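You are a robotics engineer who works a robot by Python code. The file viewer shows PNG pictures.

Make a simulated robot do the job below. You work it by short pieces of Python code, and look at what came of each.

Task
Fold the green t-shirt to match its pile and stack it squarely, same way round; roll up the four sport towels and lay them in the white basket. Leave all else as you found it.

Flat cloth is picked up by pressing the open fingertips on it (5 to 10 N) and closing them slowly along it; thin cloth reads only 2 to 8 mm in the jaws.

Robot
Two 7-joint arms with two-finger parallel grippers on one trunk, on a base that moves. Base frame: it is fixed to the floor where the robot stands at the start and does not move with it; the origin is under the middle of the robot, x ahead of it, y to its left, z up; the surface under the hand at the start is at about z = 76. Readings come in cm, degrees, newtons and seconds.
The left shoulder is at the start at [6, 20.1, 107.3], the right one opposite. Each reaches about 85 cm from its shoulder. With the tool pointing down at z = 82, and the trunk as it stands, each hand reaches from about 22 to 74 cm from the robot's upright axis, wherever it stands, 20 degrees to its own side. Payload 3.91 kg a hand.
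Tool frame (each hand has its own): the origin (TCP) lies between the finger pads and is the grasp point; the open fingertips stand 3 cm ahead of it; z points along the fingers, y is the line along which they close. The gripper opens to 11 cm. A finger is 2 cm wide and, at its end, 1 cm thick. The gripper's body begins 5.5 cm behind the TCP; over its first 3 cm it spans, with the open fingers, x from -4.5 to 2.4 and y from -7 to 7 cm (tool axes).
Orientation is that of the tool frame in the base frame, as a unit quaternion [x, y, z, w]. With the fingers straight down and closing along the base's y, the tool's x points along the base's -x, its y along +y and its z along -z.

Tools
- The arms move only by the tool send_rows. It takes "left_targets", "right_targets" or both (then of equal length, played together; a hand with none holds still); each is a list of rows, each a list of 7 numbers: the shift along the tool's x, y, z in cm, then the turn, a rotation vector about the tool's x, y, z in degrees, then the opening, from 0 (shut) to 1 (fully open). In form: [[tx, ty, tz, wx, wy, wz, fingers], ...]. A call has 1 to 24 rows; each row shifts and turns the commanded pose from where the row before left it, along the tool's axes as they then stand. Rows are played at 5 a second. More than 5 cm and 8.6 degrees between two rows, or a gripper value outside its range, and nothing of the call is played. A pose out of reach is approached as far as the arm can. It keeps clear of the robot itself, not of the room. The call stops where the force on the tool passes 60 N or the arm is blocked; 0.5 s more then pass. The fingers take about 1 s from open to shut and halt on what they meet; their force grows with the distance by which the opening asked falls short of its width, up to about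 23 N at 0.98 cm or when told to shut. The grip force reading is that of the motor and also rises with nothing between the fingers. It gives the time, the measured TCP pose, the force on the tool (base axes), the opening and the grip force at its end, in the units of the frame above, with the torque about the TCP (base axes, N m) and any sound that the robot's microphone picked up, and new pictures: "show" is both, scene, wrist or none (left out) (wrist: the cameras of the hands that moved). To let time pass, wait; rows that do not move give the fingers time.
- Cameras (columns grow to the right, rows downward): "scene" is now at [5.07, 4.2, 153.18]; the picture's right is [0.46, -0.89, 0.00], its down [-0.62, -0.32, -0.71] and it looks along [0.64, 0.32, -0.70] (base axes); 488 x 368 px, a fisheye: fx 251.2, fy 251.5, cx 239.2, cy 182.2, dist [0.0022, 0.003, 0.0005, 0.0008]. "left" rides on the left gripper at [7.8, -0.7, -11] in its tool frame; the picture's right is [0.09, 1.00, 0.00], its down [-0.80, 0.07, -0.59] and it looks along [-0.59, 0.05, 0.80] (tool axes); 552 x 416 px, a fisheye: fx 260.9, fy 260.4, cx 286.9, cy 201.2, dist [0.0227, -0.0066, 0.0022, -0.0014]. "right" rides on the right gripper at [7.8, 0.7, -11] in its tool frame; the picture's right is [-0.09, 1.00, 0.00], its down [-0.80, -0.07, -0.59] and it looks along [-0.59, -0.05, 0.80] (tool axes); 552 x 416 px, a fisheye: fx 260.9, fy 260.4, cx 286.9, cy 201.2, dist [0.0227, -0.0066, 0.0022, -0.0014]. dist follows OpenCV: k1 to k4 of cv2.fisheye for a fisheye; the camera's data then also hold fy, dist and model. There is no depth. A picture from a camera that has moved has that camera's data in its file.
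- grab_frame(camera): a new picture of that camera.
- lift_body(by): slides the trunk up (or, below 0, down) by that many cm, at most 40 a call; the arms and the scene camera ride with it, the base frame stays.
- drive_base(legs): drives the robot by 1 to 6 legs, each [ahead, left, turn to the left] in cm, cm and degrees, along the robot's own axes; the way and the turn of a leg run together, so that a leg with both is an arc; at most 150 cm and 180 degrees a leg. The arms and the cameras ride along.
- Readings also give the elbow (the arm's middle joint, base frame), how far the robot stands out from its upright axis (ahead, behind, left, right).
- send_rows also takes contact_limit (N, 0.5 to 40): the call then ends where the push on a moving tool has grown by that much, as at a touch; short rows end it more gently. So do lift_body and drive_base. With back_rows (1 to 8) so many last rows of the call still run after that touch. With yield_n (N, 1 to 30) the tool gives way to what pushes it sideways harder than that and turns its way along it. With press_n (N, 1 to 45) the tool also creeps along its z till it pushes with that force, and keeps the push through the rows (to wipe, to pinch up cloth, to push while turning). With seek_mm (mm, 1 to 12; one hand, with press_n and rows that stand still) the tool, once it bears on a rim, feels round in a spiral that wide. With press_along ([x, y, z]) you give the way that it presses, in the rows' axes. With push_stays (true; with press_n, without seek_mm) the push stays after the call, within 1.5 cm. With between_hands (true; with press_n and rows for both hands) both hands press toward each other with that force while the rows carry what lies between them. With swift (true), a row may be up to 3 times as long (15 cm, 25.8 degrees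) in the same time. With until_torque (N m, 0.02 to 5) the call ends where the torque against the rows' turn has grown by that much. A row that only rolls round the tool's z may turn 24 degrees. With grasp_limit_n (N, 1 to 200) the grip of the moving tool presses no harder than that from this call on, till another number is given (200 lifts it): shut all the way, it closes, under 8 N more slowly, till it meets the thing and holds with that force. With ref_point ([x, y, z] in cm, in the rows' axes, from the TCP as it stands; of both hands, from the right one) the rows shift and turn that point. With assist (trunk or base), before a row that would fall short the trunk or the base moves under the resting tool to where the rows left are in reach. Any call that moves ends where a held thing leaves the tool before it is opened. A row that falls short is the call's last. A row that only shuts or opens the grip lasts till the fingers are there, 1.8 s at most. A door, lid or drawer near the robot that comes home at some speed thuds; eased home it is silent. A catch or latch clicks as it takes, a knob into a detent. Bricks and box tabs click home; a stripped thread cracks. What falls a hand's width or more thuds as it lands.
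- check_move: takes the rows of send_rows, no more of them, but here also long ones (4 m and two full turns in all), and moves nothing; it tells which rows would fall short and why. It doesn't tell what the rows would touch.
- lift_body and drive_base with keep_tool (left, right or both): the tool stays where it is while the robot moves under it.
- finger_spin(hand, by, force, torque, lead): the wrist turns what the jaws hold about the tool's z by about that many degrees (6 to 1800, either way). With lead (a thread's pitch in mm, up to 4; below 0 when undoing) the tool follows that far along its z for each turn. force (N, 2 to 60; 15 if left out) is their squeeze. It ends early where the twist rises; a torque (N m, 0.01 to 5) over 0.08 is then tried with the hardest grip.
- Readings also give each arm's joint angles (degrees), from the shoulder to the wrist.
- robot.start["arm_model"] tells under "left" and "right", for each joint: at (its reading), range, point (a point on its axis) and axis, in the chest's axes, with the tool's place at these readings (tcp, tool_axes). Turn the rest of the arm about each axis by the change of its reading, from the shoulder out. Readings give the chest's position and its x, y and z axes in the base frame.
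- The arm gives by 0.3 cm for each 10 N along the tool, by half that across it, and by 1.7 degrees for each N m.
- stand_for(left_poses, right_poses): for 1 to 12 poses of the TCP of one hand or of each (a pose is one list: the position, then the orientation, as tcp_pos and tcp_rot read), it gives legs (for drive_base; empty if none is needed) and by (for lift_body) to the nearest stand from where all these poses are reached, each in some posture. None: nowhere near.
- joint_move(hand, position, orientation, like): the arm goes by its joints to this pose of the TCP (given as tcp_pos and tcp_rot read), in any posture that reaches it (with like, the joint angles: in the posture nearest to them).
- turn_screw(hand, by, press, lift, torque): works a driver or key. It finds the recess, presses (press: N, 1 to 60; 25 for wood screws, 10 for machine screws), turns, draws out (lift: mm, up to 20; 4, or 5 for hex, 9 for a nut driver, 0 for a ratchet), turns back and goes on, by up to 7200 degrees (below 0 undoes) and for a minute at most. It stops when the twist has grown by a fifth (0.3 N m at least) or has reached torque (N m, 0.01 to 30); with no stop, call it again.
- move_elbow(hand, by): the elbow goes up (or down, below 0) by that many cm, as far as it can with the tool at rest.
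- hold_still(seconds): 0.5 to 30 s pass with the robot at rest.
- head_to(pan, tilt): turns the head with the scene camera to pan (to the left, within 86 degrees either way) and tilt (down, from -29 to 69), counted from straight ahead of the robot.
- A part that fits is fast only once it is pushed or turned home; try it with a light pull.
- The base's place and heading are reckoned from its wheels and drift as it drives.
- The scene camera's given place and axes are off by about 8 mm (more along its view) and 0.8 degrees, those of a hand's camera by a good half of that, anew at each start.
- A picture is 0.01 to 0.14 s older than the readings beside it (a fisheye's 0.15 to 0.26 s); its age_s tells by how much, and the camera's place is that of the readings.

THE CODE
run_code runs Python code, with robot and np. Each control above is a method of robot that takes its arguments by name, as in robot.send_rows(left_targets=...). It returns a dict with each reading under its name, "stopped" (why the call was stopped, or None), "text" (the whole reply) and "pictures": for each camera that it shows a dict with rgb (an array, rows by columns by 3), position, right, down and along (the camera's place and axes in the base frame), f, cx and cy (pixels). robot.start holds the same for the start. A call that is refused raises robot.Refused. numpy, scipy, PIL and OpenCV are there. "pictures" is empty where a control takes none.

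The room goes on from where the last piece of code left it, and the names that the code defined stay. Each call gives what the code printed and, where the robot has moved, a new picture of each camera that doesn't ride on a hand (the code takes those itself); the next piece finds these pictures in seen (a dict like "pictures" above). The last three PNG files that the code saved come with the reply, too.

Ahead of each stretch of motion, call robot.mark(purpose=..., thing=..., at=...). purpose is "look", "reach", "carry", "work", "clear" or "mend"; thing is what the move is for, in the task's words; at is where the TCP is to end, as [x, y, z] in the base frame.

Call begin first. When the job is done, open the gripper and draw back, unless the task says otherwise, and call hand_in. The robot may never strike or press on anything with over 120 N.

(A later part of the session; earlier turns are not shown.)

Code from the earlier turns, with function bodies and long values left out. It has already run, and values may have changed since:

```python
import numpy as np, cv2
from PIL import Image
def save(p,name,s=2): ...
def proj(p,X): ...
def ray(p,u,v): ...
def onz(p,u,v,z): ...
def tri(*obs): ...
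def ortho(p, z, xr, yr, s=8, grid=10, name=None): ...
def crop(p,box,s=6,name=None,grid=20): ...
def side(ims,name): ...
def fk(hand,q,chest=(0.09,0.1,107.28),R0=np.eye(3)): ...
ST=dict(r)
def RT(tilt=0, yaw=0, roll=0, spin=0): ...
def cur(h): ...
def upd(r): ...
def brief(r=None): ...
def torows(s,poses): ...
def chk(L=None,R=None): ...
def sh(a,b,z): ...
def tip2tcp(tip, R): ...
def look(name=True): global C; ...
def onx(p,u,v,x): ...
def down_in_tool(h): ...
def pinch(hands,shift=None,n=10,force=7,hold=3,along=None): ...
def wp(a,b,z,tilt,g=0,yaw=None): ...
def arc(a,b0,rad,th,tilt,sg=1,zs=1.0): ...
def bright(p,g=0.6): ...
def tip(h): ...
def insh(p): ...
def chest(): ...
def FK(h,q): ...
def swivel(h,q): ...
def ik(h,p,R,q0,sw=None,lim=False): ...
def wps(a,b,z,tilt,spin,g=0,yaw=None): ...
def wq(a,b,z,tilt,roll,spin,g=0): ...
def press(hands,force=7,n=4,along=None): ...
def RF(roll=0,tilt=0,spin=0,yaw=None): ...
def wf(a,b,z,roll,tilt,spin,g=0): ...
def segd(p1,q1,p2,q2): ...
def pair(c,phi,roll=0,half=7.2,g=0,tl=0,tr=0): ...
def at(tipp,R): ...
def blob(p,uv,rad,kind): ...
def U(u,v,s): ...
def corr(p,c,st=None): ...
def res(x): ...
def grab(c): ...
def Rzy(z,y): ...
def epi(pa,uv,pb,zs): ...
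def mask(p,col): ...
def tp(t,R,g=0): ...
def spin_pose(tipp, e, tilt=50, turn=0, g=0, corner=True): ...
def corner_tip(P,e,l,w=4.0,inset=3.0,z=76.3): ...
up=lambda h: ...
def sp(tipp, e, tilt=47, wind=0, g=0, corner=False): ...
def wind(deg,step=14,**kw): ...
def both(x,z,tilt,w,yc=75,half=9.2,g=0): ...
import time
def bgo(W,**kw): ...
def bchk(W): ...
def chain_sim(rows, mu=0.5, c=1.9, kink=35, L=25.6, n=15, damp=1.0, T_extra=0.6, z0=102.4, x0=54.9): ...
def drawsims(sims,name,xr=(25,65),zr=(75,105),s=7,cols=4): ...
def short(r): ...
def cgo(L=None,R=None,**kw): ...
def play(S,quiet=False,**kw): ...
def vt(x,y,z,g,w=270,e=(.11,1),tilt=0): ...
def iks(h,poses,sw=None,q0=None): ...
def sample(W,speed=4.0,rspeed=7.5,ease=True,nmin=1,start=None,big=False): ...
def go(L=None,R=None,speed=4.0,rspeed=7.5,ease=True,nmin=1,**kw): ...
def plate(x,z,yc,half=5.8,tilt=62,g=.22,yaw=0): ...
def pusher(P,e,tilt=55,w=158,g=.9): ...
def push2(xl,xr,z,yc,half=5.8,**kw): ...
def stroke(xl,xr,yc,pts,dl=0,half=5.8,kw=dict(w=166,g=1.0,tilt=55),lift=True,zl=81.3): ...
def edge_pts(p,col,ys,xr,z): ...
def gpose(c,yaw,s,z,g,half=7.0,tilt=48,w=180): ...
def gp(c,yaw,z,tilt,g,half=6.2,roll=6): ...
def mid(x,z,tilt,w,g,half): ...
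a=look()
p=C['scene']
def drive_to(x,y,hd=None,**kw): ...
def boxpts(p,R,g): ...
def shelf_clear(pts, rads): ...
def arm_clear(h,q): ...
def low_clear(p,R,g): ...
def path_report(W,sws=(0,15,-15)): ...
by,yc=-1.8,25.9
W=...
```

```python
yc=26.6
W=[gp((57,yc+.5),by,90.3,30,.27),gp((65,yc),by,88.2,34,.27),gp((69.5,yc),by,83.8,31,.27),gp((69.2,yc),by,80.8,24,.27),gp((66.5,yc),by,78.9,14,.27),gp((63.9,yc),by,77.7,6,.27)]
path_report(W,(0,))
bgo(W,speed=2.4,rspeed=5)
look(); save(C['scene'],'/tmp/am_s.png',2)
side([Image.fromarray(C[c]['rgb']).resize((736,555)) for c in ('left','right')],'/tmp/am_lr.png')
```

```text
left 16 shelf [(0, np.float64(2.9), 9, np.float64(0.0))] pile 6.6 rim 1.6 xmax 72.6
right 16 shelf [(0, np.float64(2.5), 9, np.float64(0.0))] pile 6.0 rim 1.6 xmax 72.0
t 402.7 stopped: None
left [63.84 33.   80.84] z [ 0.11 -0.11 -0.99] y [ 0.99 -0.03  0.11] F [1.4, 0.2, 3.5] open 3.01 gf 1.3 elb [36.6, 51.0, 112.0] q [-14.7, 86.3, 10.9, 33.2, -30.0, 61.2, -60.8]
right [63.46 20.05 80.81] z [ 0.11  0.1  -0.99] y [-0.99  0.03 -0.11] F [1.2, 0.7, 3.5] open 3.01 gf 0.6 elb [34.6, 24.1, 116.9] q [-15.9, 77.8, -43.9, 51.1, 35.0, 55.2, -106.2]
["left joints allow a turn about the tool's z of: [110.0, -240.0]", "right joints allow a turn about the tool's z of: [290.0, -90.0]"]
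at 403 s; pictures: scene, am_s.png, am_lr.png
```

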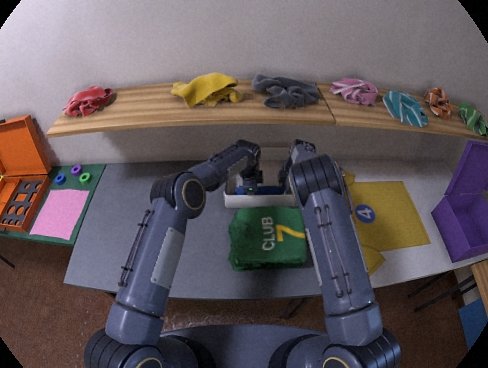

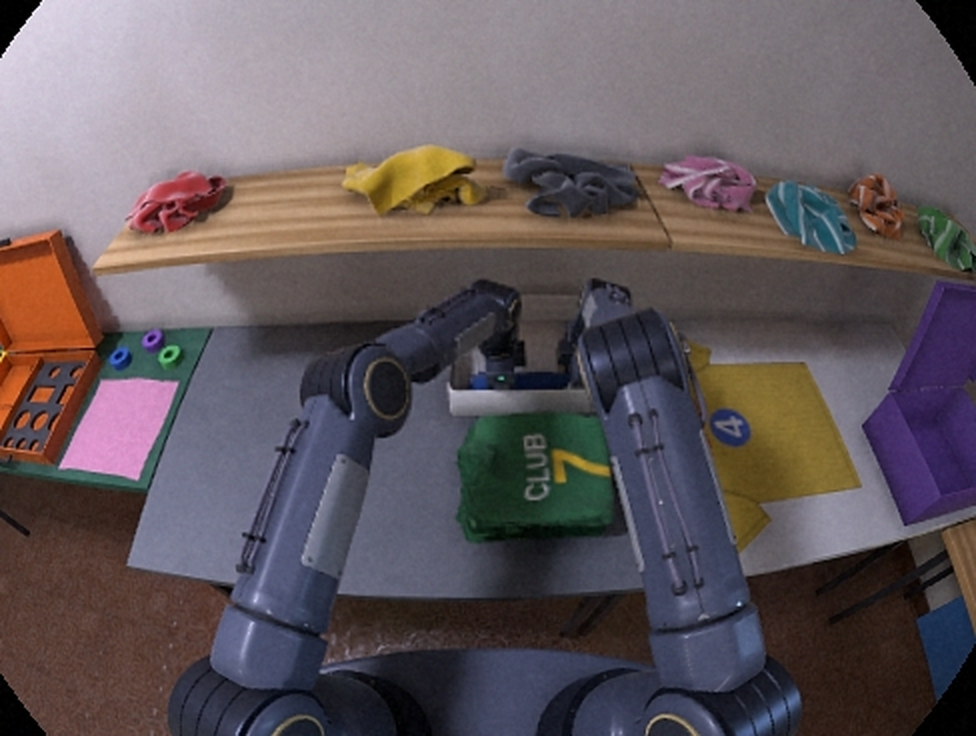

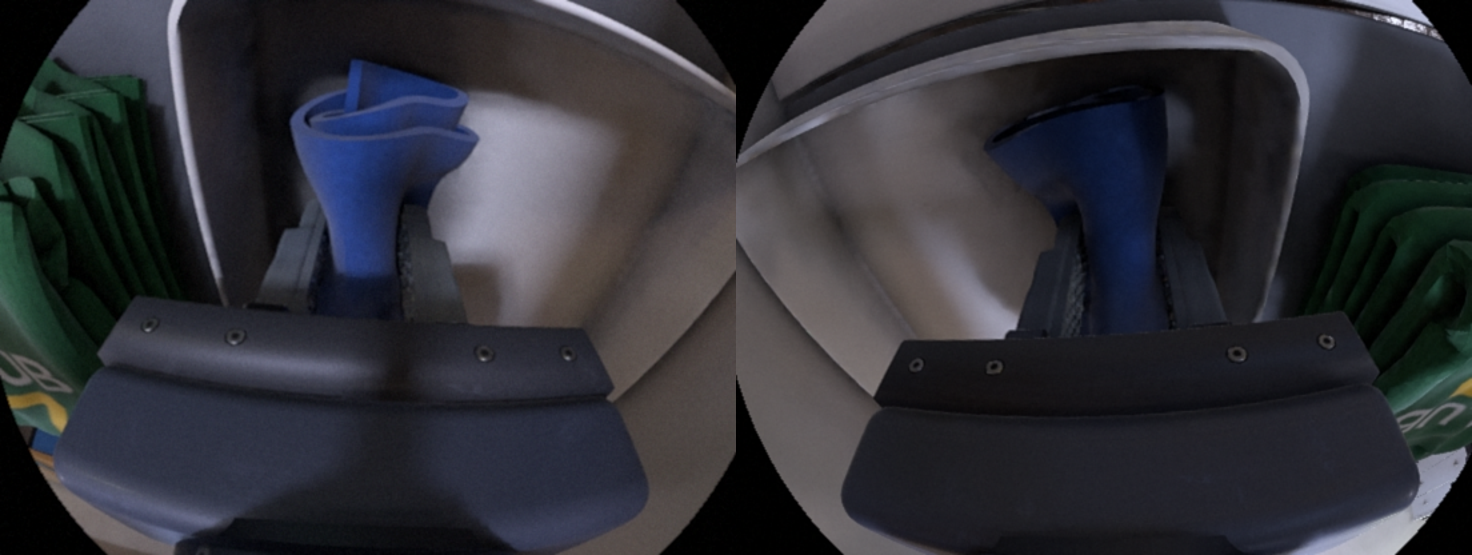

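```python
robot.mark(purpose='clear',thing='blue sport towel roll',at=[55,26.6,93])
W1=[gp((65.6,yc),by,78.3,6,.68)]
W2=[gp((66,yc),by,81.5,14,.7),gp((66,yc),by,85.5,27,.7),gp((63.5,yc),by,88.5,35,.7)]
path_report(W1+W2,(0,15))
bgo(W1,nmin=5,ease=False,quiet=True)
bgo(W2,speed=2.2,rspeed=6)
look(); crop(C['scene'],(210,130,330,220),8,'/tmp/an_s.png')
side([Image.fromarray(C[c]['rgb']).resize((736,555)) for c in ('left','right')],'/tmp/an_lr.png')
```

```text
left 7 shelf [(0, np.float64(1.8), 2, np.float64(0.0)), (15, np.float64(1.8), 2, np.float64(0.0))] pile 5.9 rim 2.3 xmax 71.9
right 7 shelf [(0, np.float64(1.3), 2, np.float64(0.0)), (15, np.float64(1.3), 2, np.float64(0.0))] pile 5.9 rim 2.3 xmax 71.4
t 406.4 stopped: None
left [61.86 33.28 90.97] z [ 0.57 -0.13 -0.82] y [ 0.82 -0.02  0.57] F [0.7, 0.8, 0.4] open 7.78 gf 0.1 elb [29.7, 49.7, 127.1] q [-30.6, 62.2, -11.4, 75.4, -45.5, 21.8, -29.7]
right [61.54 20.14 90.88] z [ 0.57  0.09 -0.82] y [-0.82  0.03 -0.57] F [0.3, 1.8, 1.0] open 7.74 gf 0.1 elb [27.5, 20.6, 129.8] q [-21.5, 52.4, -31.1, 87.5, 44.2, 13.2, -130.7]
["left joints allow a turn about the tool's z of: [150.0, -280.0]", "right joints allow a turn about the tool's z of: [320.0, -130.0]"]
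at 406 s; pictures: scene, an_s.png, an_lr.png
```

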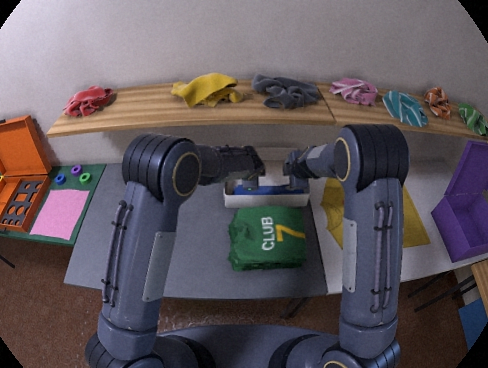

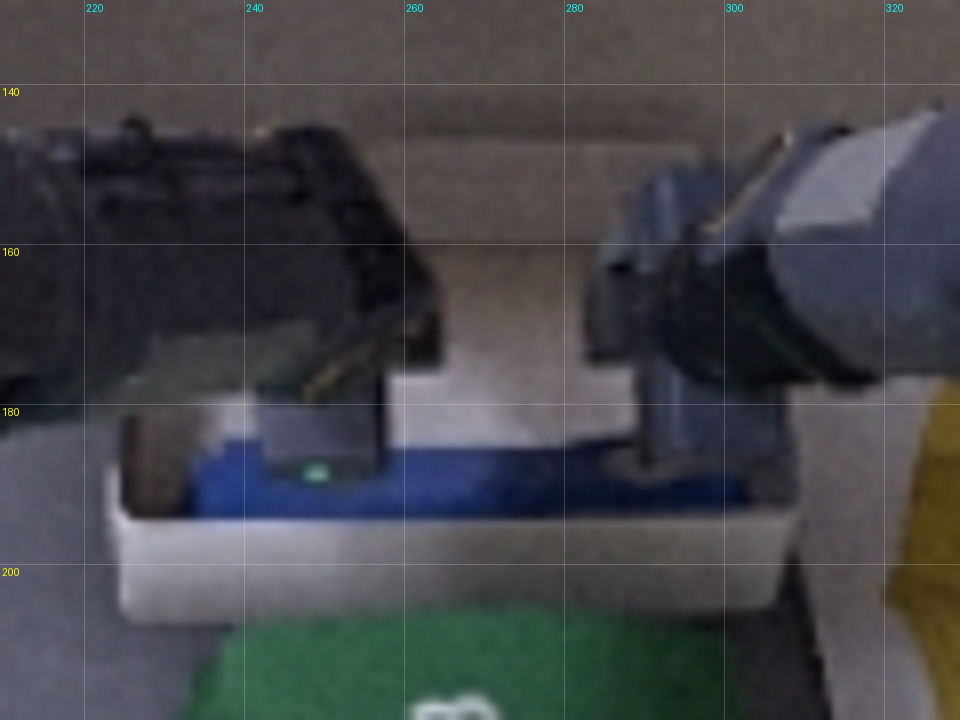

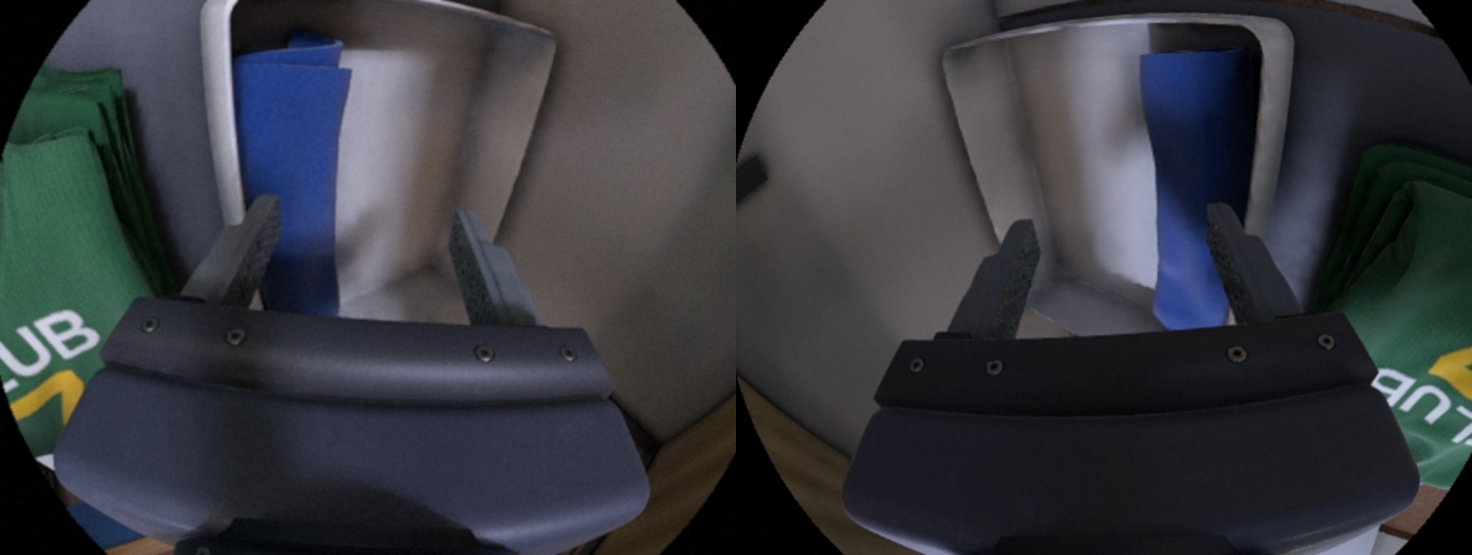

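```python
side([ortho(C[c],78,(54,78),(8,46),s=18,grid=2) for c in ('left','right')],'/tmp/ao_o.png')
l=dict(C['left']); l['rgb']=np.clip(255*(l['rgb']/255.)**0.6,0,255).astype(np.uint8)
r_=dict(C['right']); r_['rgb']=np.clip(255*(r_['rgb']/255.)**0.6,0,255).astype(np.uint8)
side([crop(l,(150,0,290,110),5,grid=0),crop(r_,(280,0,420,110),5,grid=0)],'/tmp/ao_e.png')
crop(C['scene'],(160,60,330,125),9,'/tmp/ao_s.png',grid=10)
```

```text
at 406 s; pictures: ao_o.png, ao_e.png, ao_s.png
```

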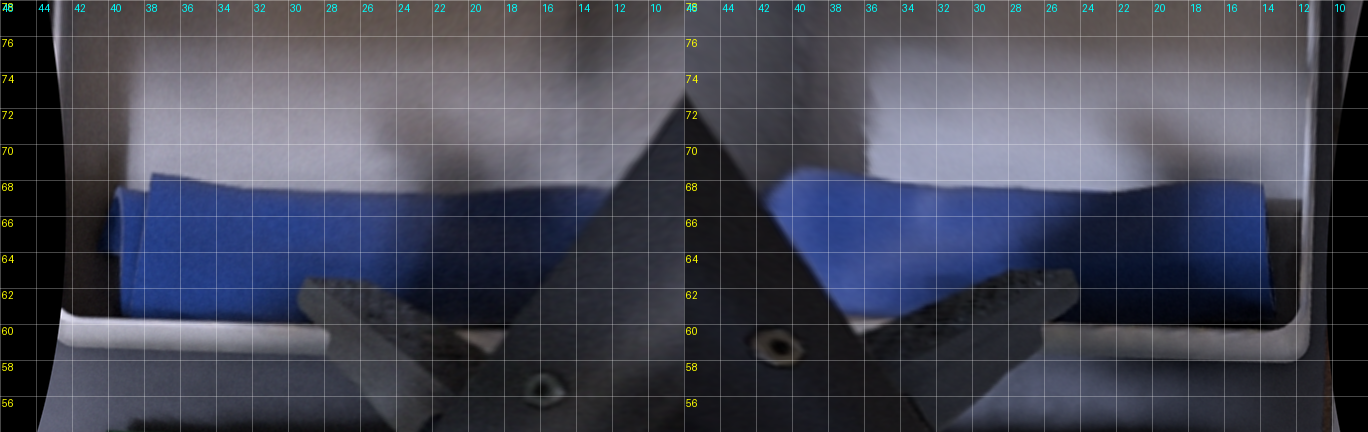

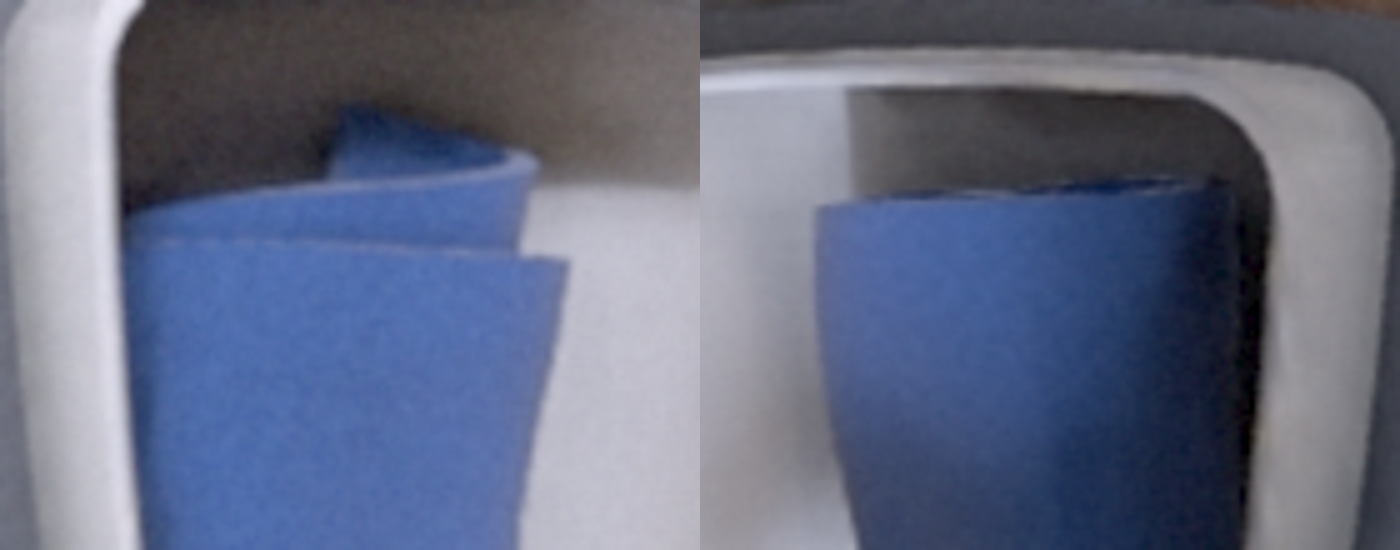

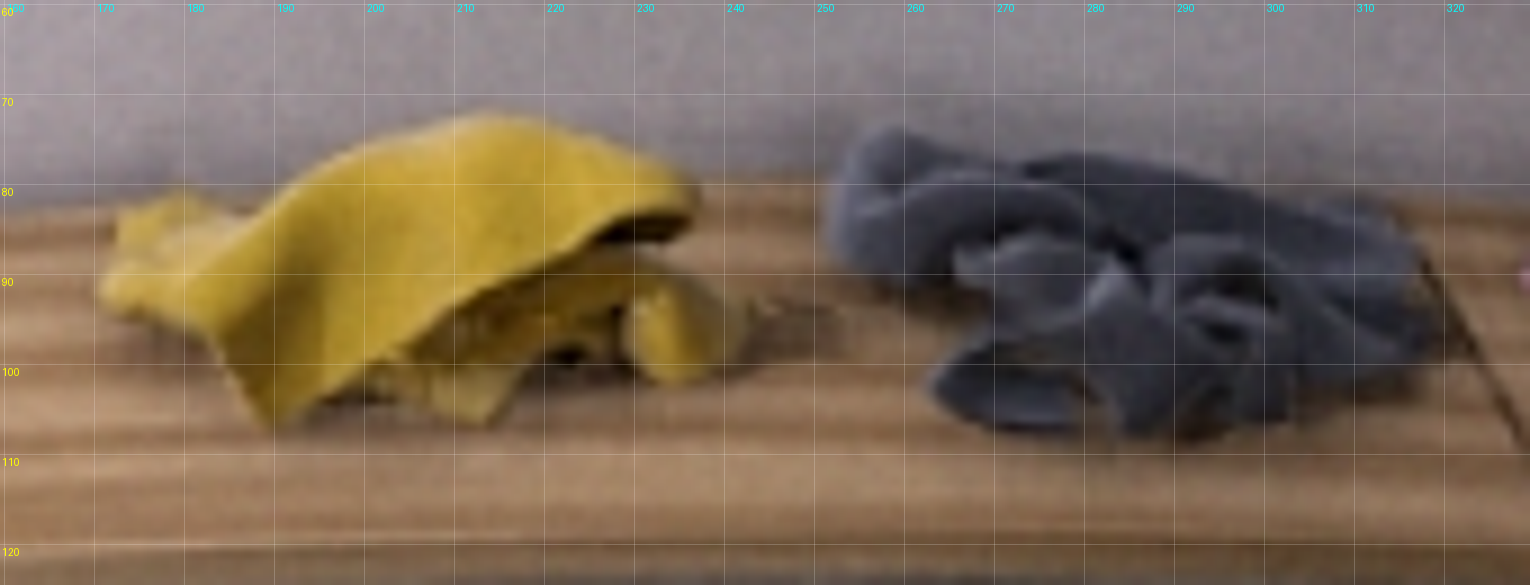

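```python
p=C['scene']
for nm,(u,v) in {'front':(189.3,107),'second':(213.3,106.8),'left':(170.5,92),'leftback':(173,83)}.items(): print(nm,onz(p,u,v,114.4))
ortho(p,114.6,(56,92),(0,66),s=16,grid=5,name='/tmp/ap_o.png')
print(ST['chest position'])
```

```text
front [ 67.11  51.23 114.4 ]
second [ 66.41  44.26 114.4 ]
left [ 77.75  58.65 114.4 ]
leftback [ 84.61  58.96 114.4 ]
[-2.25, 39.89, 107.06]
at 406 s; pictures: ap_o.png
```

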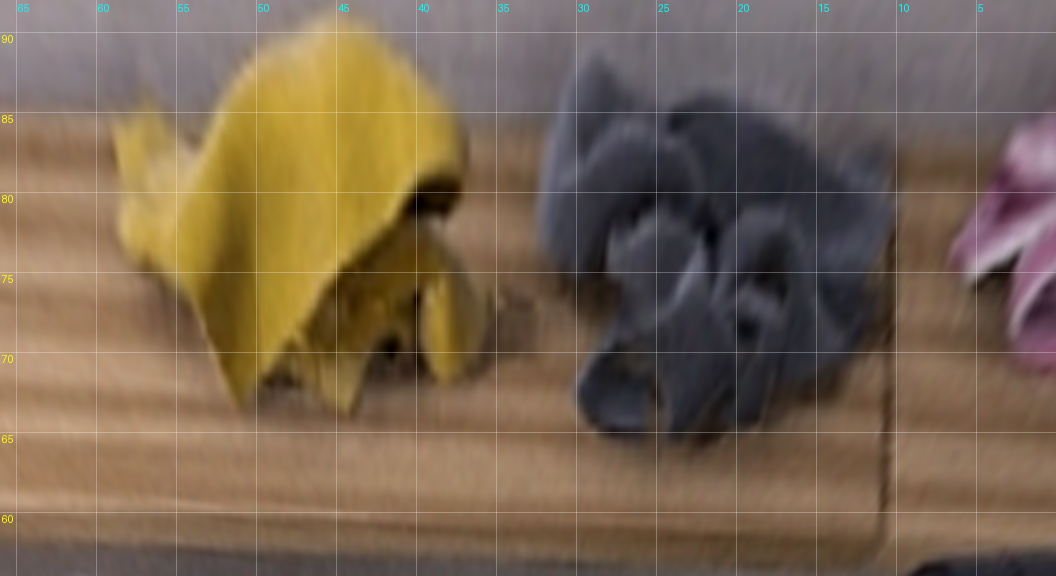

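```python
Rr_=cur('right')[1]
Lw=[(at((52,37,93),RT(35,-2,-4,-70)),RT(35,-2,-4,-70),.6),(at((47,45,107),RT(33,-2,0,-35)),RT(33,-2,0,-35),.5),(at((51,50,121),RT(30)),RT(30),.42),(at((64.5,51,122),RT(28)),RT(28),.42)]
Rw=[(at(t_,Rr_),Rr_,.6) for t_ in ((53,19,93),(48,16,96),(46.5,15,97),(46,15,97))]
robot.mark(purpose='reach',thing='yellow sport towel',at=[68,51,117.5])
cgo(Lw,Rw,speed=4.5)
look(); save(C['left'],'/tmp/aq_l.png',2)
ortho(C['left'],114.6,(58,84),(36,64),s=28,grid=2,name='/tmp/aq_o.png')
```

```text
t 410.6 stopped: None
left [ 63.01  50.92 124.73] z [ 0.47 -0.   -0.88] y [ 0.  1. -0.] F [1.0, 0.5, 0.2] open 4.77 gf 0.0 elb [23.4, 55.8, 134.7] q [-32.9, 42.4, -33.8, 39.8, -2.2, 77.3, 9.2]
right [44.3  14.74 99.49] z [ 0.57  0.09 -0.81] y [-0.82  0.03 -0.57] F [0.4, 1.6, 1.1] open 6.66 gf 0.2 elb [11.3, 14.5, 139.3] q [-36.6, 19.3, -46.3, 121.5, 34.8, 10.4, -135.0]
["left joints allow a turn about the tool's z of: [190.0, -170.0]", "right joints allow a turn about the tool's z of: [340.0, -130.0]"]
at 411 s; pictures: scene, aq_l.png, aq_o.png
```

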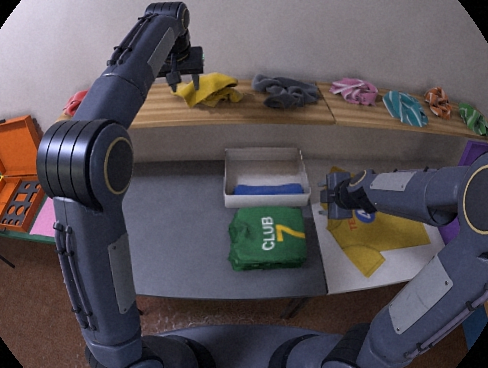

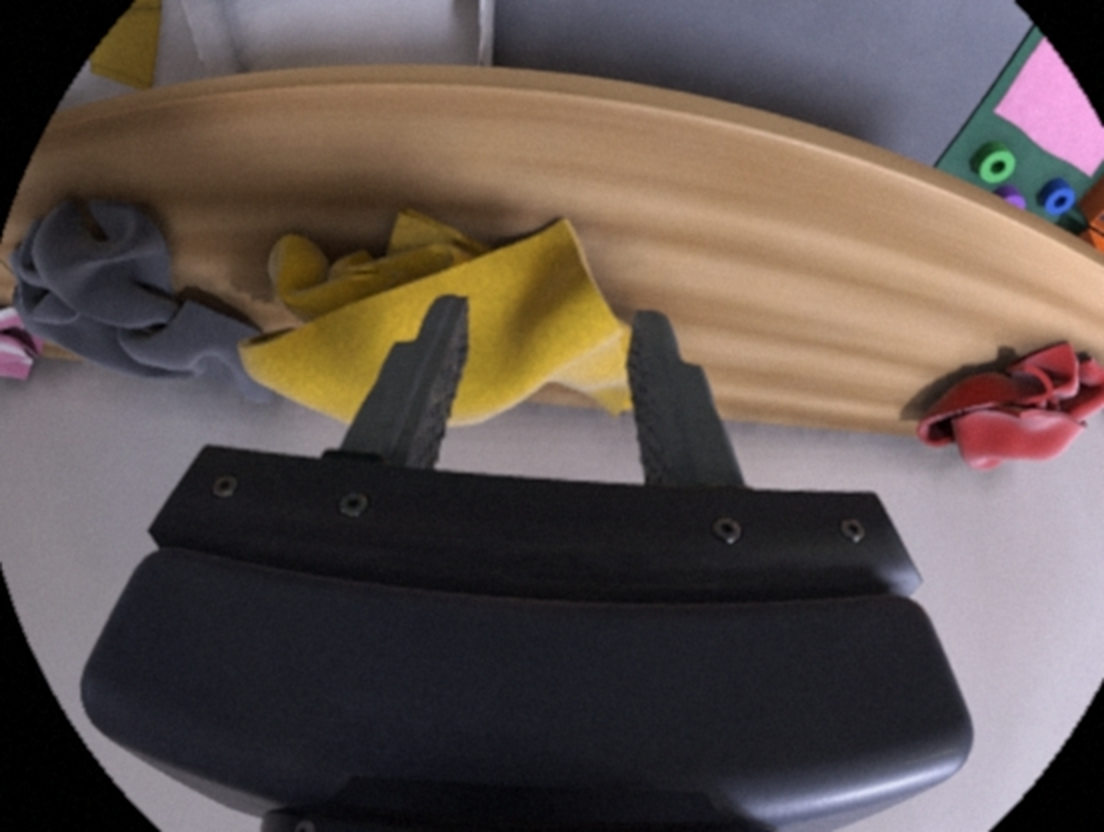

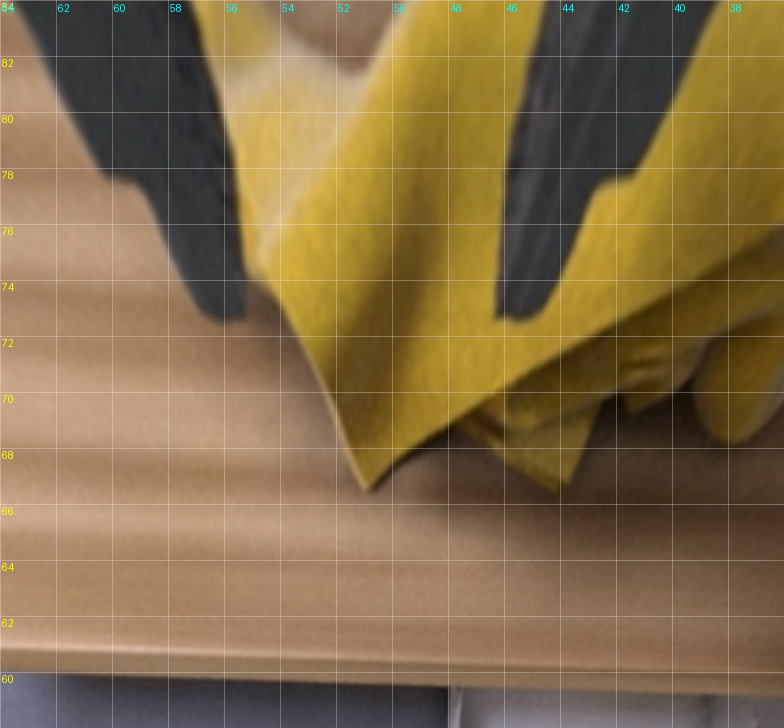

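```python
R_=RT(28,-8)
cgo(L=[tp((67.6,50.7,117.5),R_,.35),tp((68.5,50.5,114.9),R_,.35)],speed=2.2,quiet=True)
r=press(['left'],force=6,n=4); brief(r); print(tip('left'))
pinch(['left'],n=7,force=6)
look(); save(C['left'],'/tmp/ar_l.png',2)
```

```text
t 413.1 stopped: None
left [ 67.87  50.58 117.67] z [ 0.47 -0.06 -0.88] y [0.14 0.99 0.  ] F [1.0, 0.7, 3.8] open 3.9 gf 0.1 elb [27.4, 56.1, 131.6] q [-25.1, 49.1, -28.8, 38.6, 1.3, 69.5, -0.3]
right [44.33 14.73 99.48] z [ 0.57  0.09 -0.81] y [-0.82  0.03 -0.57] F [0.3, 1.7, 0.9] open 6.66 gf 0.0 elb [11.3, 14.5, 139.3] q [-36.5, 19.4, -46.2, 121.4, 34.9, 10.4, -135.0]
["left joints allow a turn about the tool's z of: [180.0, -180.0]"]
[ 68.5  50.5 114.6]
t 416.9 stopped: None
left [ 67.86  50.5  117.54] z [ 0.47 -0.07 -0.88] y [0.14 0.99 0.  ] F [1.2, 0.0, 6.0] open 0.67 gf 18.8 elb [27.3, 56.2, 131.6] q [-25.1, 49.0, -28.6, 39.0, 1.3, 69.1, -0.5]
right [44.33 14.72 99.48] z [ 0.58  0.09 -0.81] y [-0.82  0.03 -0.58] F [0.3, 1.6, 1.1] open 6.66 gf 0.1 elb [11.3, 14.5, 139.3] q [-36.5, 19.4, -46.2, 121.4, 34.9, 10.4, -135.0]
["left joints allow a turn about the tool's z of: [180.0, -180.0]"]
at 417 s; pictures: scene, ar_l.png
```

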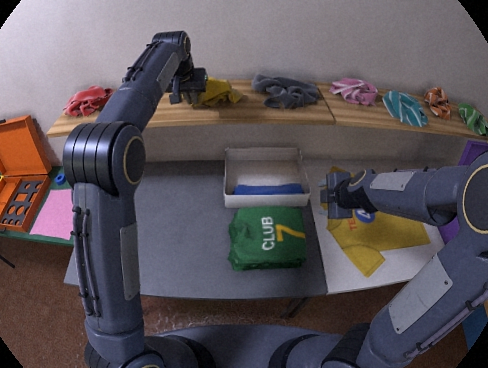

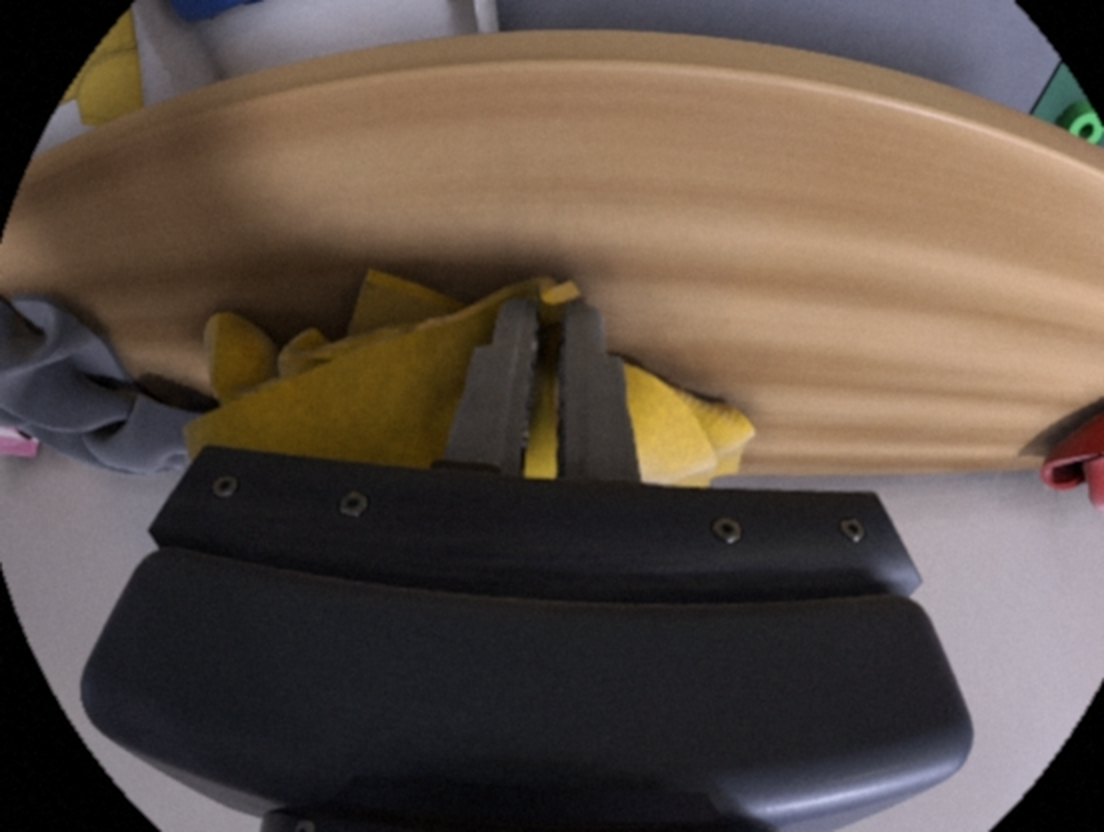

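```python
robot.mark(purpose='carry',thing='yellow sport towel',at=[47,60,130])
Lw=[(at((66,52,122),RT(32,-8)),RT(32,-8),0),(at((58,57,137),RT(48,-5)),RT(48,-5),0),(at((49,60,138),RT(48,-3)),RT(48,-3),0),(at((44,61,130),RT(40,-3)),RT(40,-3),0)]
cgo(L=Lw,speed=3.5)
time.sleep(3)
look(); crop(C['scene'],(70,20,270,260),4,'/tmp/as_s.png'); save(C['right'],'/tmp/as_r.png',2); save(C['left'],'/tmp/as_l.png',2)
```

```text
t 420.7 stopped: None
left [ 42.15  61.05 132.25] z [ 0.64 -0.03 -0.77] y [0.05 1.   0.01] F [1.0, 0.9, 0.3] open 0.67 gf 19.3 elb [2.9, 74.9, 137.2] q [-59.6, -7.4, -29.6, 85.1, -38.2, 74.0, 23.2]
right [44.34 14.79 99.5 ] z [ 0.57  0.09 -0.81] y [-0.82  0.03 -0.57] F [0.2, 1.8, 0.9] open 6.66 gf 0.1 elb [11.4, 14.5, 139.3] q [-36.4, 19.5, -46.2, 121.3, 35.0, 10.5, -135.0]
["left joints allow a turn about the tool's z of: [200.0, -150.0]"]
at 426 s; pictures: scene, as_s.png, as_r.png, as_l.png
```

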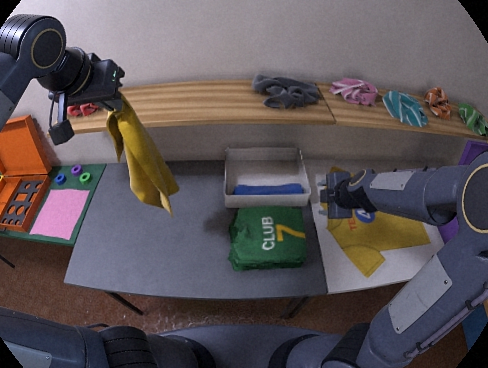

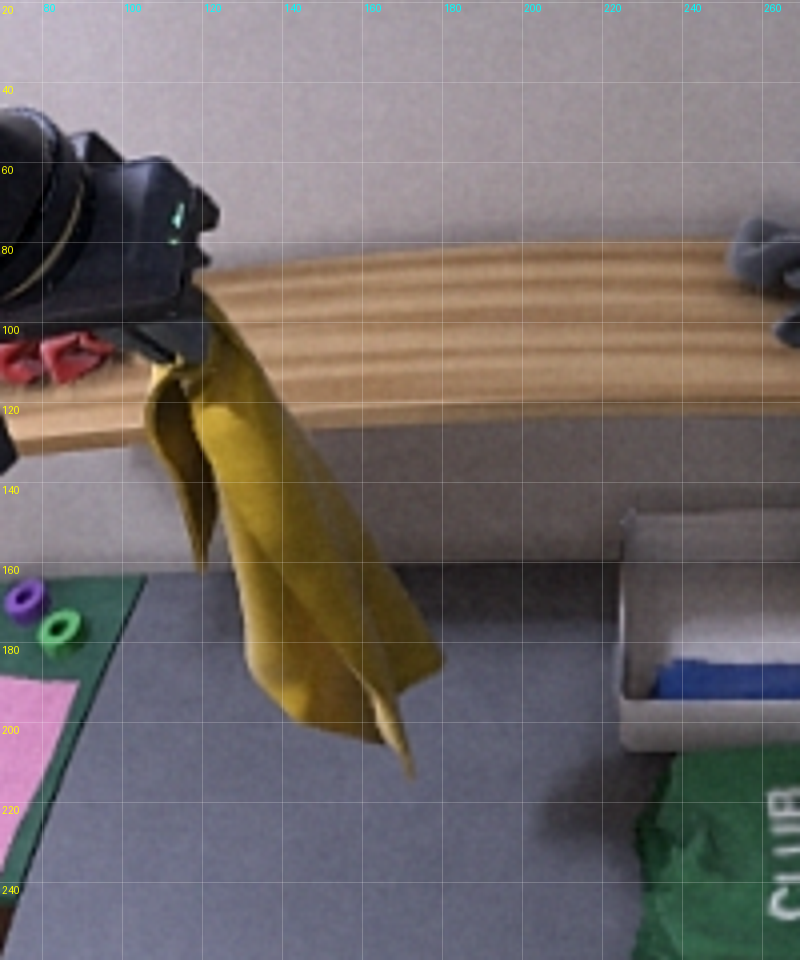

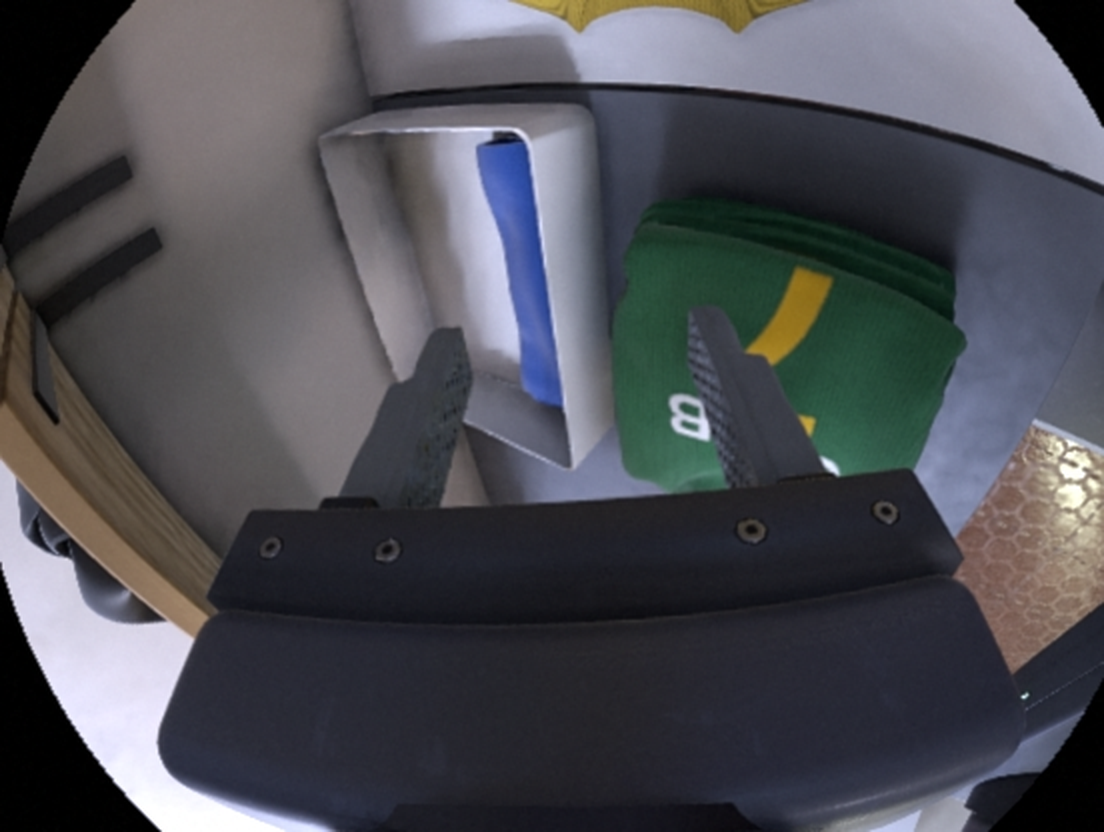

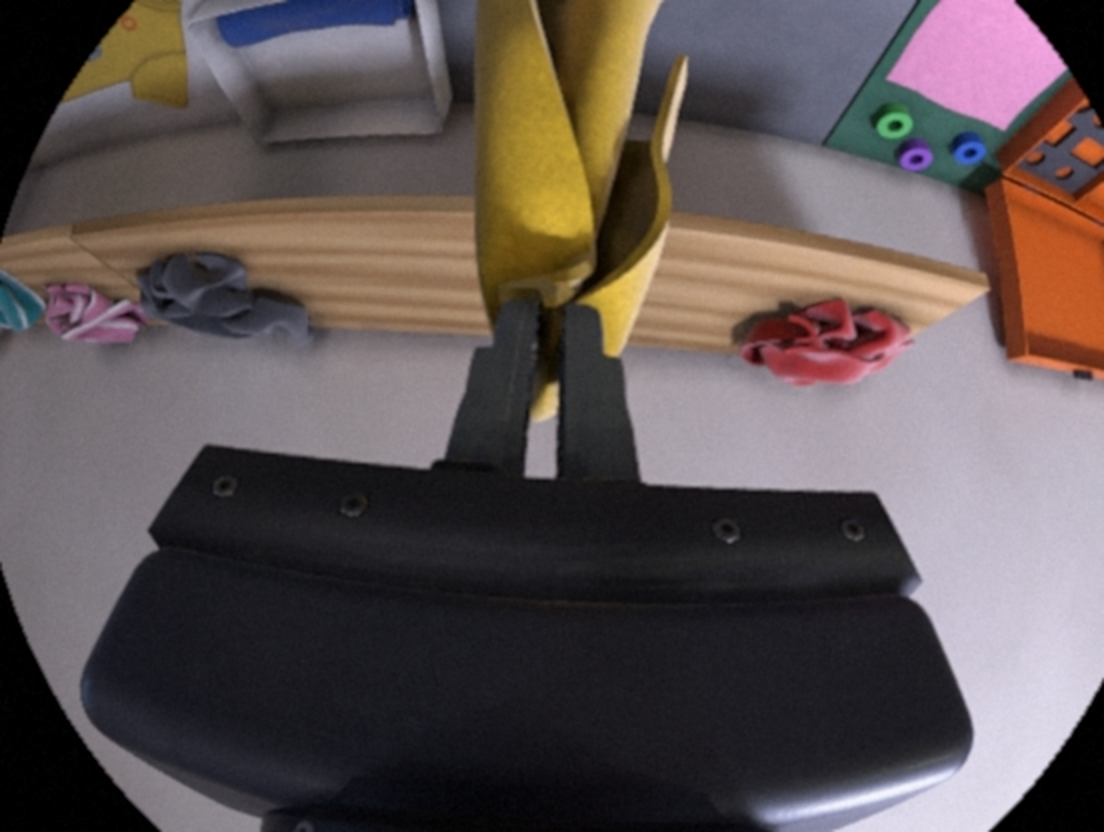

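```python
def VT(t,yaw,tilt=0,g=0): 
    R=RT(tilt,yaw); return (at(t,R),R,g)
Lw=[VT((47,60.5,125),55,12),VT((51.5,60,118.5),125,0)]
L2=[VT((47.5,65.7,111),125,0),VT((39.5,77.2,95),125,0),VT((30.5,90.5,78),125,0)]
chk(L=Lw+L2)
cgo(L=Lw,speed=2.5,rspeed=8)
time.sleep(2.5)
look(); crop(C['scene'],(70,20,270,260),4,'/tmp/at_s.png'); save(C['left'],'/tmp/at_l.png',2)
```

```text
every row is in reach
t 434.7 stopped: None
left [ 51.57  59.93 121.48] z [-0. -0. -1.] y [-0.82 -0.57  0.  ] F [0.3, 0.2, -0.8] open 0.67 gf 19.0 elb [20.7, 57.7, 136.5] q [-34.8, 36.3, -50.3, 51.3, 7.5, 100.3, 120.5]
right [44.34 14.75 99.48] z [ 0.57  0.09 -0.81] y [-0.82  0.03 -0.57] F [0.0, 1.6, 1.1] open 6.66 gf 0.0 elb [11.3, 14.5, 139.3] q [-36.5, 19.4, -46.2, 121.4, 34.9, 10.4, -135.0]
["left joints allow a turn about the tool's z of: [310.0, -60.0]"]
at 437 s; pictures: scene, at_s.png, at_l.png
```

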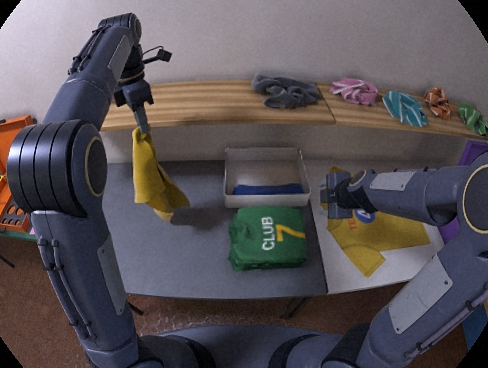

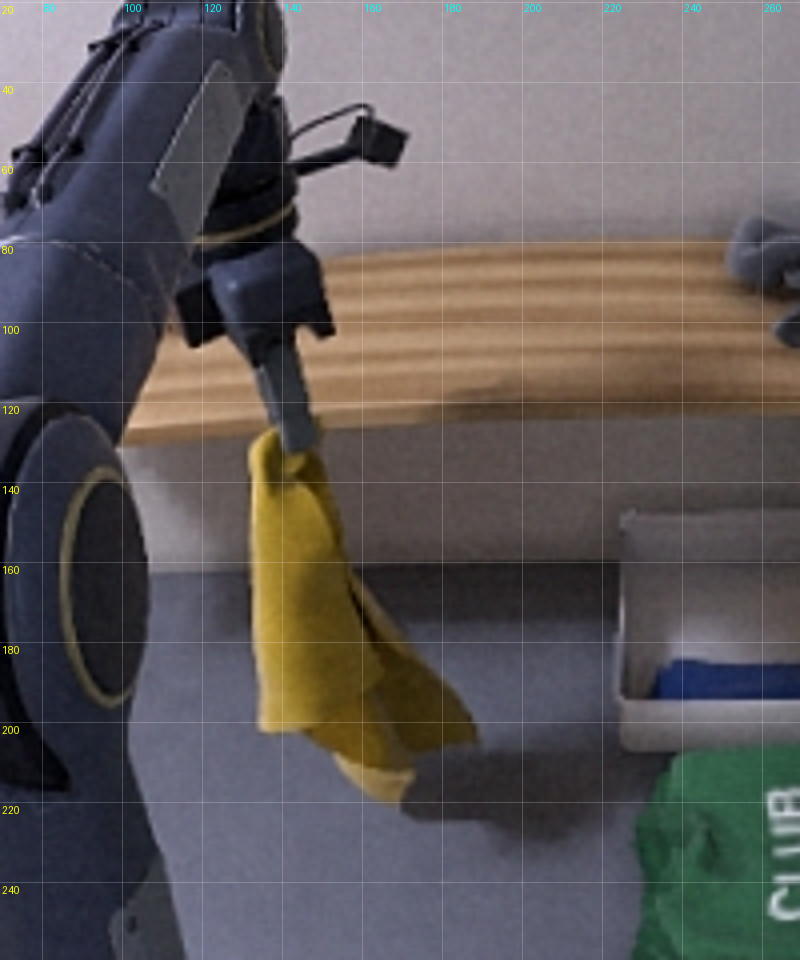

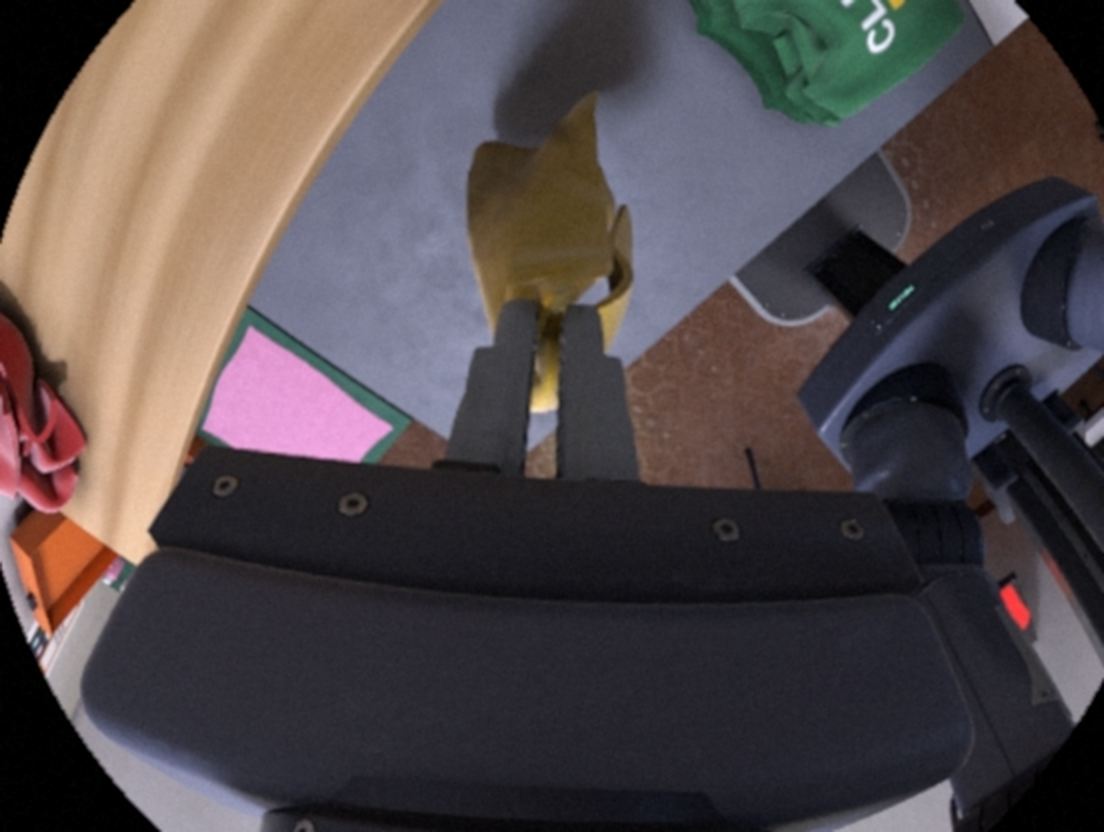

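```python
print(onz(C['scene'],170,220,76.3))
L2=[VT((47.5,66,113),125,0),VT((39.5,77.5,97),125,0),VT((30.5,90.5,79),125,0)]
cgo(L=L2,speed=3.6)
look(); ortho(C['scene'],77,(22,70),(44,104),s=14,grid=5,name='/tmp/au_o.png'); save(C['left'],'/tmp/au_l.png',2)
```

```text
[54.24 63.03 76.3 ]
t 440.7 stopped: None
left [30.58 90.52 81.92] z [ 0. -0. -1.] y [-0.82 -0.57 -0.  ] F [0.7, 0.1, -0.2] open 0.67 gf 18.9 elb [23.8, 76.1, 129.4] q [24.4, 37.3, -37.6, 103.1, 19.6, 30.5, 59.3]
right [44.34 14.83 99.51] z [ 0.57  0.09 -0.81] y [-0.82  0.03 -0.57] F [0.3, 1.6, 0.9] open 6.66 gf 0.0 elb [11.4, 14.5, 139.3] q [-36.4, 19.4, -46.2, 121.3, 34.9, 10.5, -135.0]
["left joints allow a turn about the tool's z of: [290.0, -150.0]"]
at 441 s; pictures: scene, au_o.png, au_l.png
```

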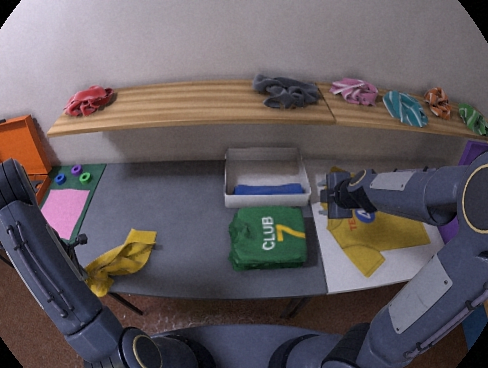

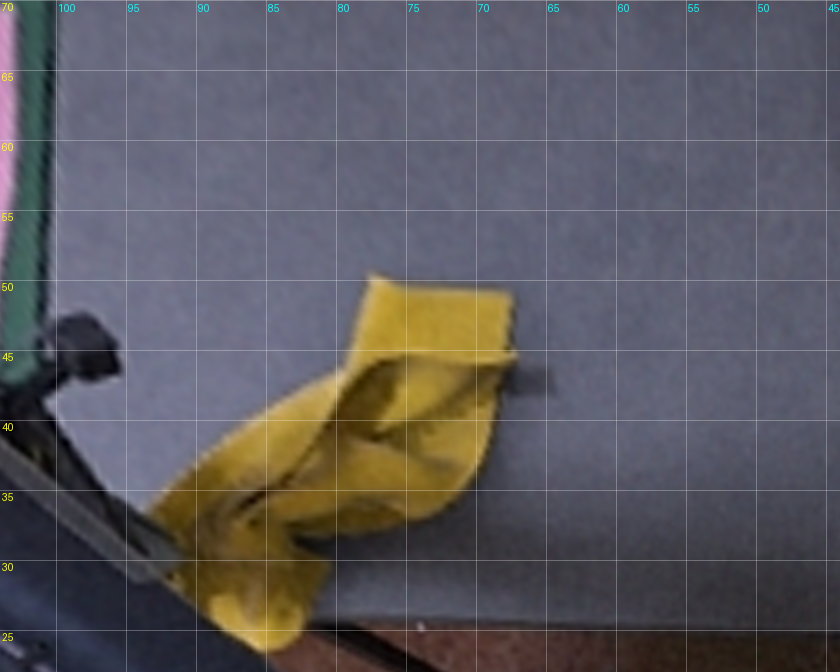

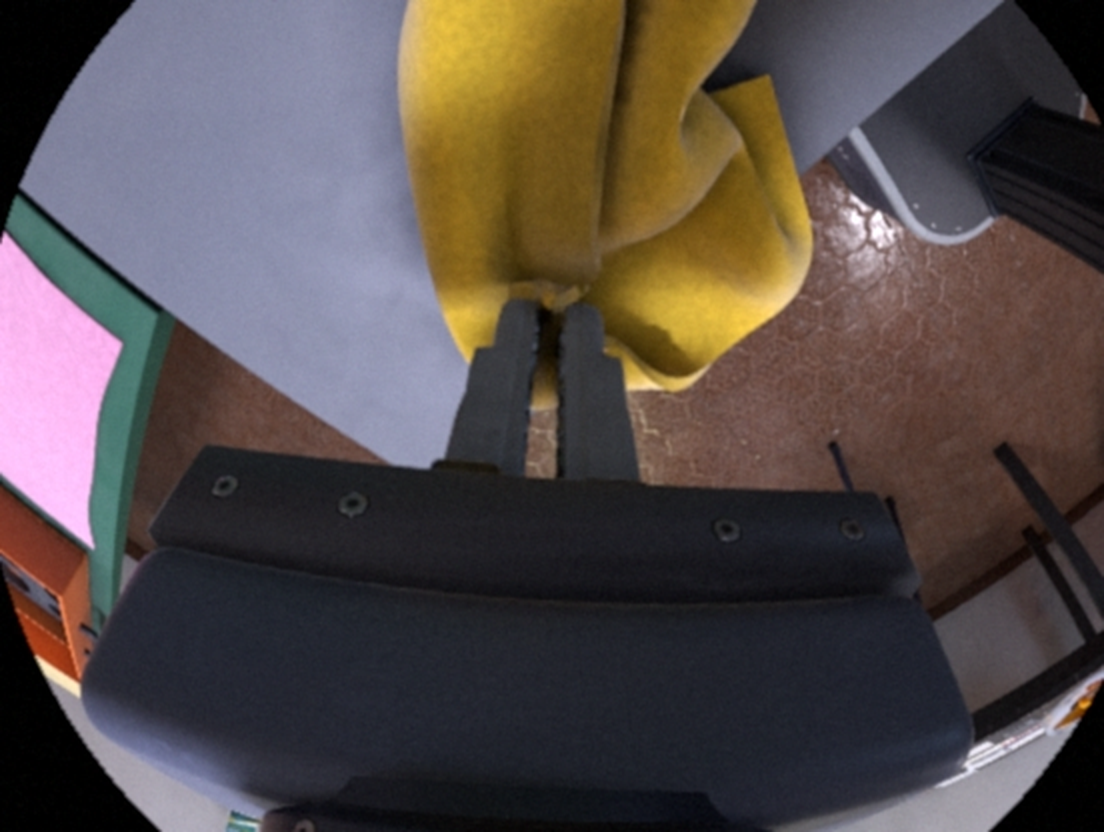

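```python
robot.mark(purpose='reach',thing='yellow sport towel',at=[31,81,79])
drive_to(-1.5,72.5,keep_tool='left'); brief()
look(); ortho(C['scene'],76.6,(20,56),(60,100),s=20,grid=5,name='/tmp/av_o.png'); ortho(C['left'],76.6,(20,44),(70,98),s=30,grid=2,name='/tmp/av_l.png')
```

```text
base [-1.55, 72.82, -2.4] None 448.3
t 448.3 stopped: None
left [30.48 90.75 81.94] z [ 0. -0. -1.] y [-0.82 -0.57 -0.  ] F [0.6, 0.1, -0.3] open 0.67 gf 19.4 elb [26.1, 88.3, 133.3] q [-30.1, 45.8, -36.6, 134.2, 37.1, 8.8, 93.4]
right [45.27 47.51 99.48] z [ 0.58  0.08 -0.81] y [-0.82  0.03 -0.57] F [0.4, 1.7, 1.0] open 6.66 gf 0.0 elb [12.3, 47.3, 139.3] q [-36.5, 19.4, -46.3, 121.3, 34.9, 10.5, -135.0]
at 448 s; pictures: scene, av_o.png, av_l.png
```

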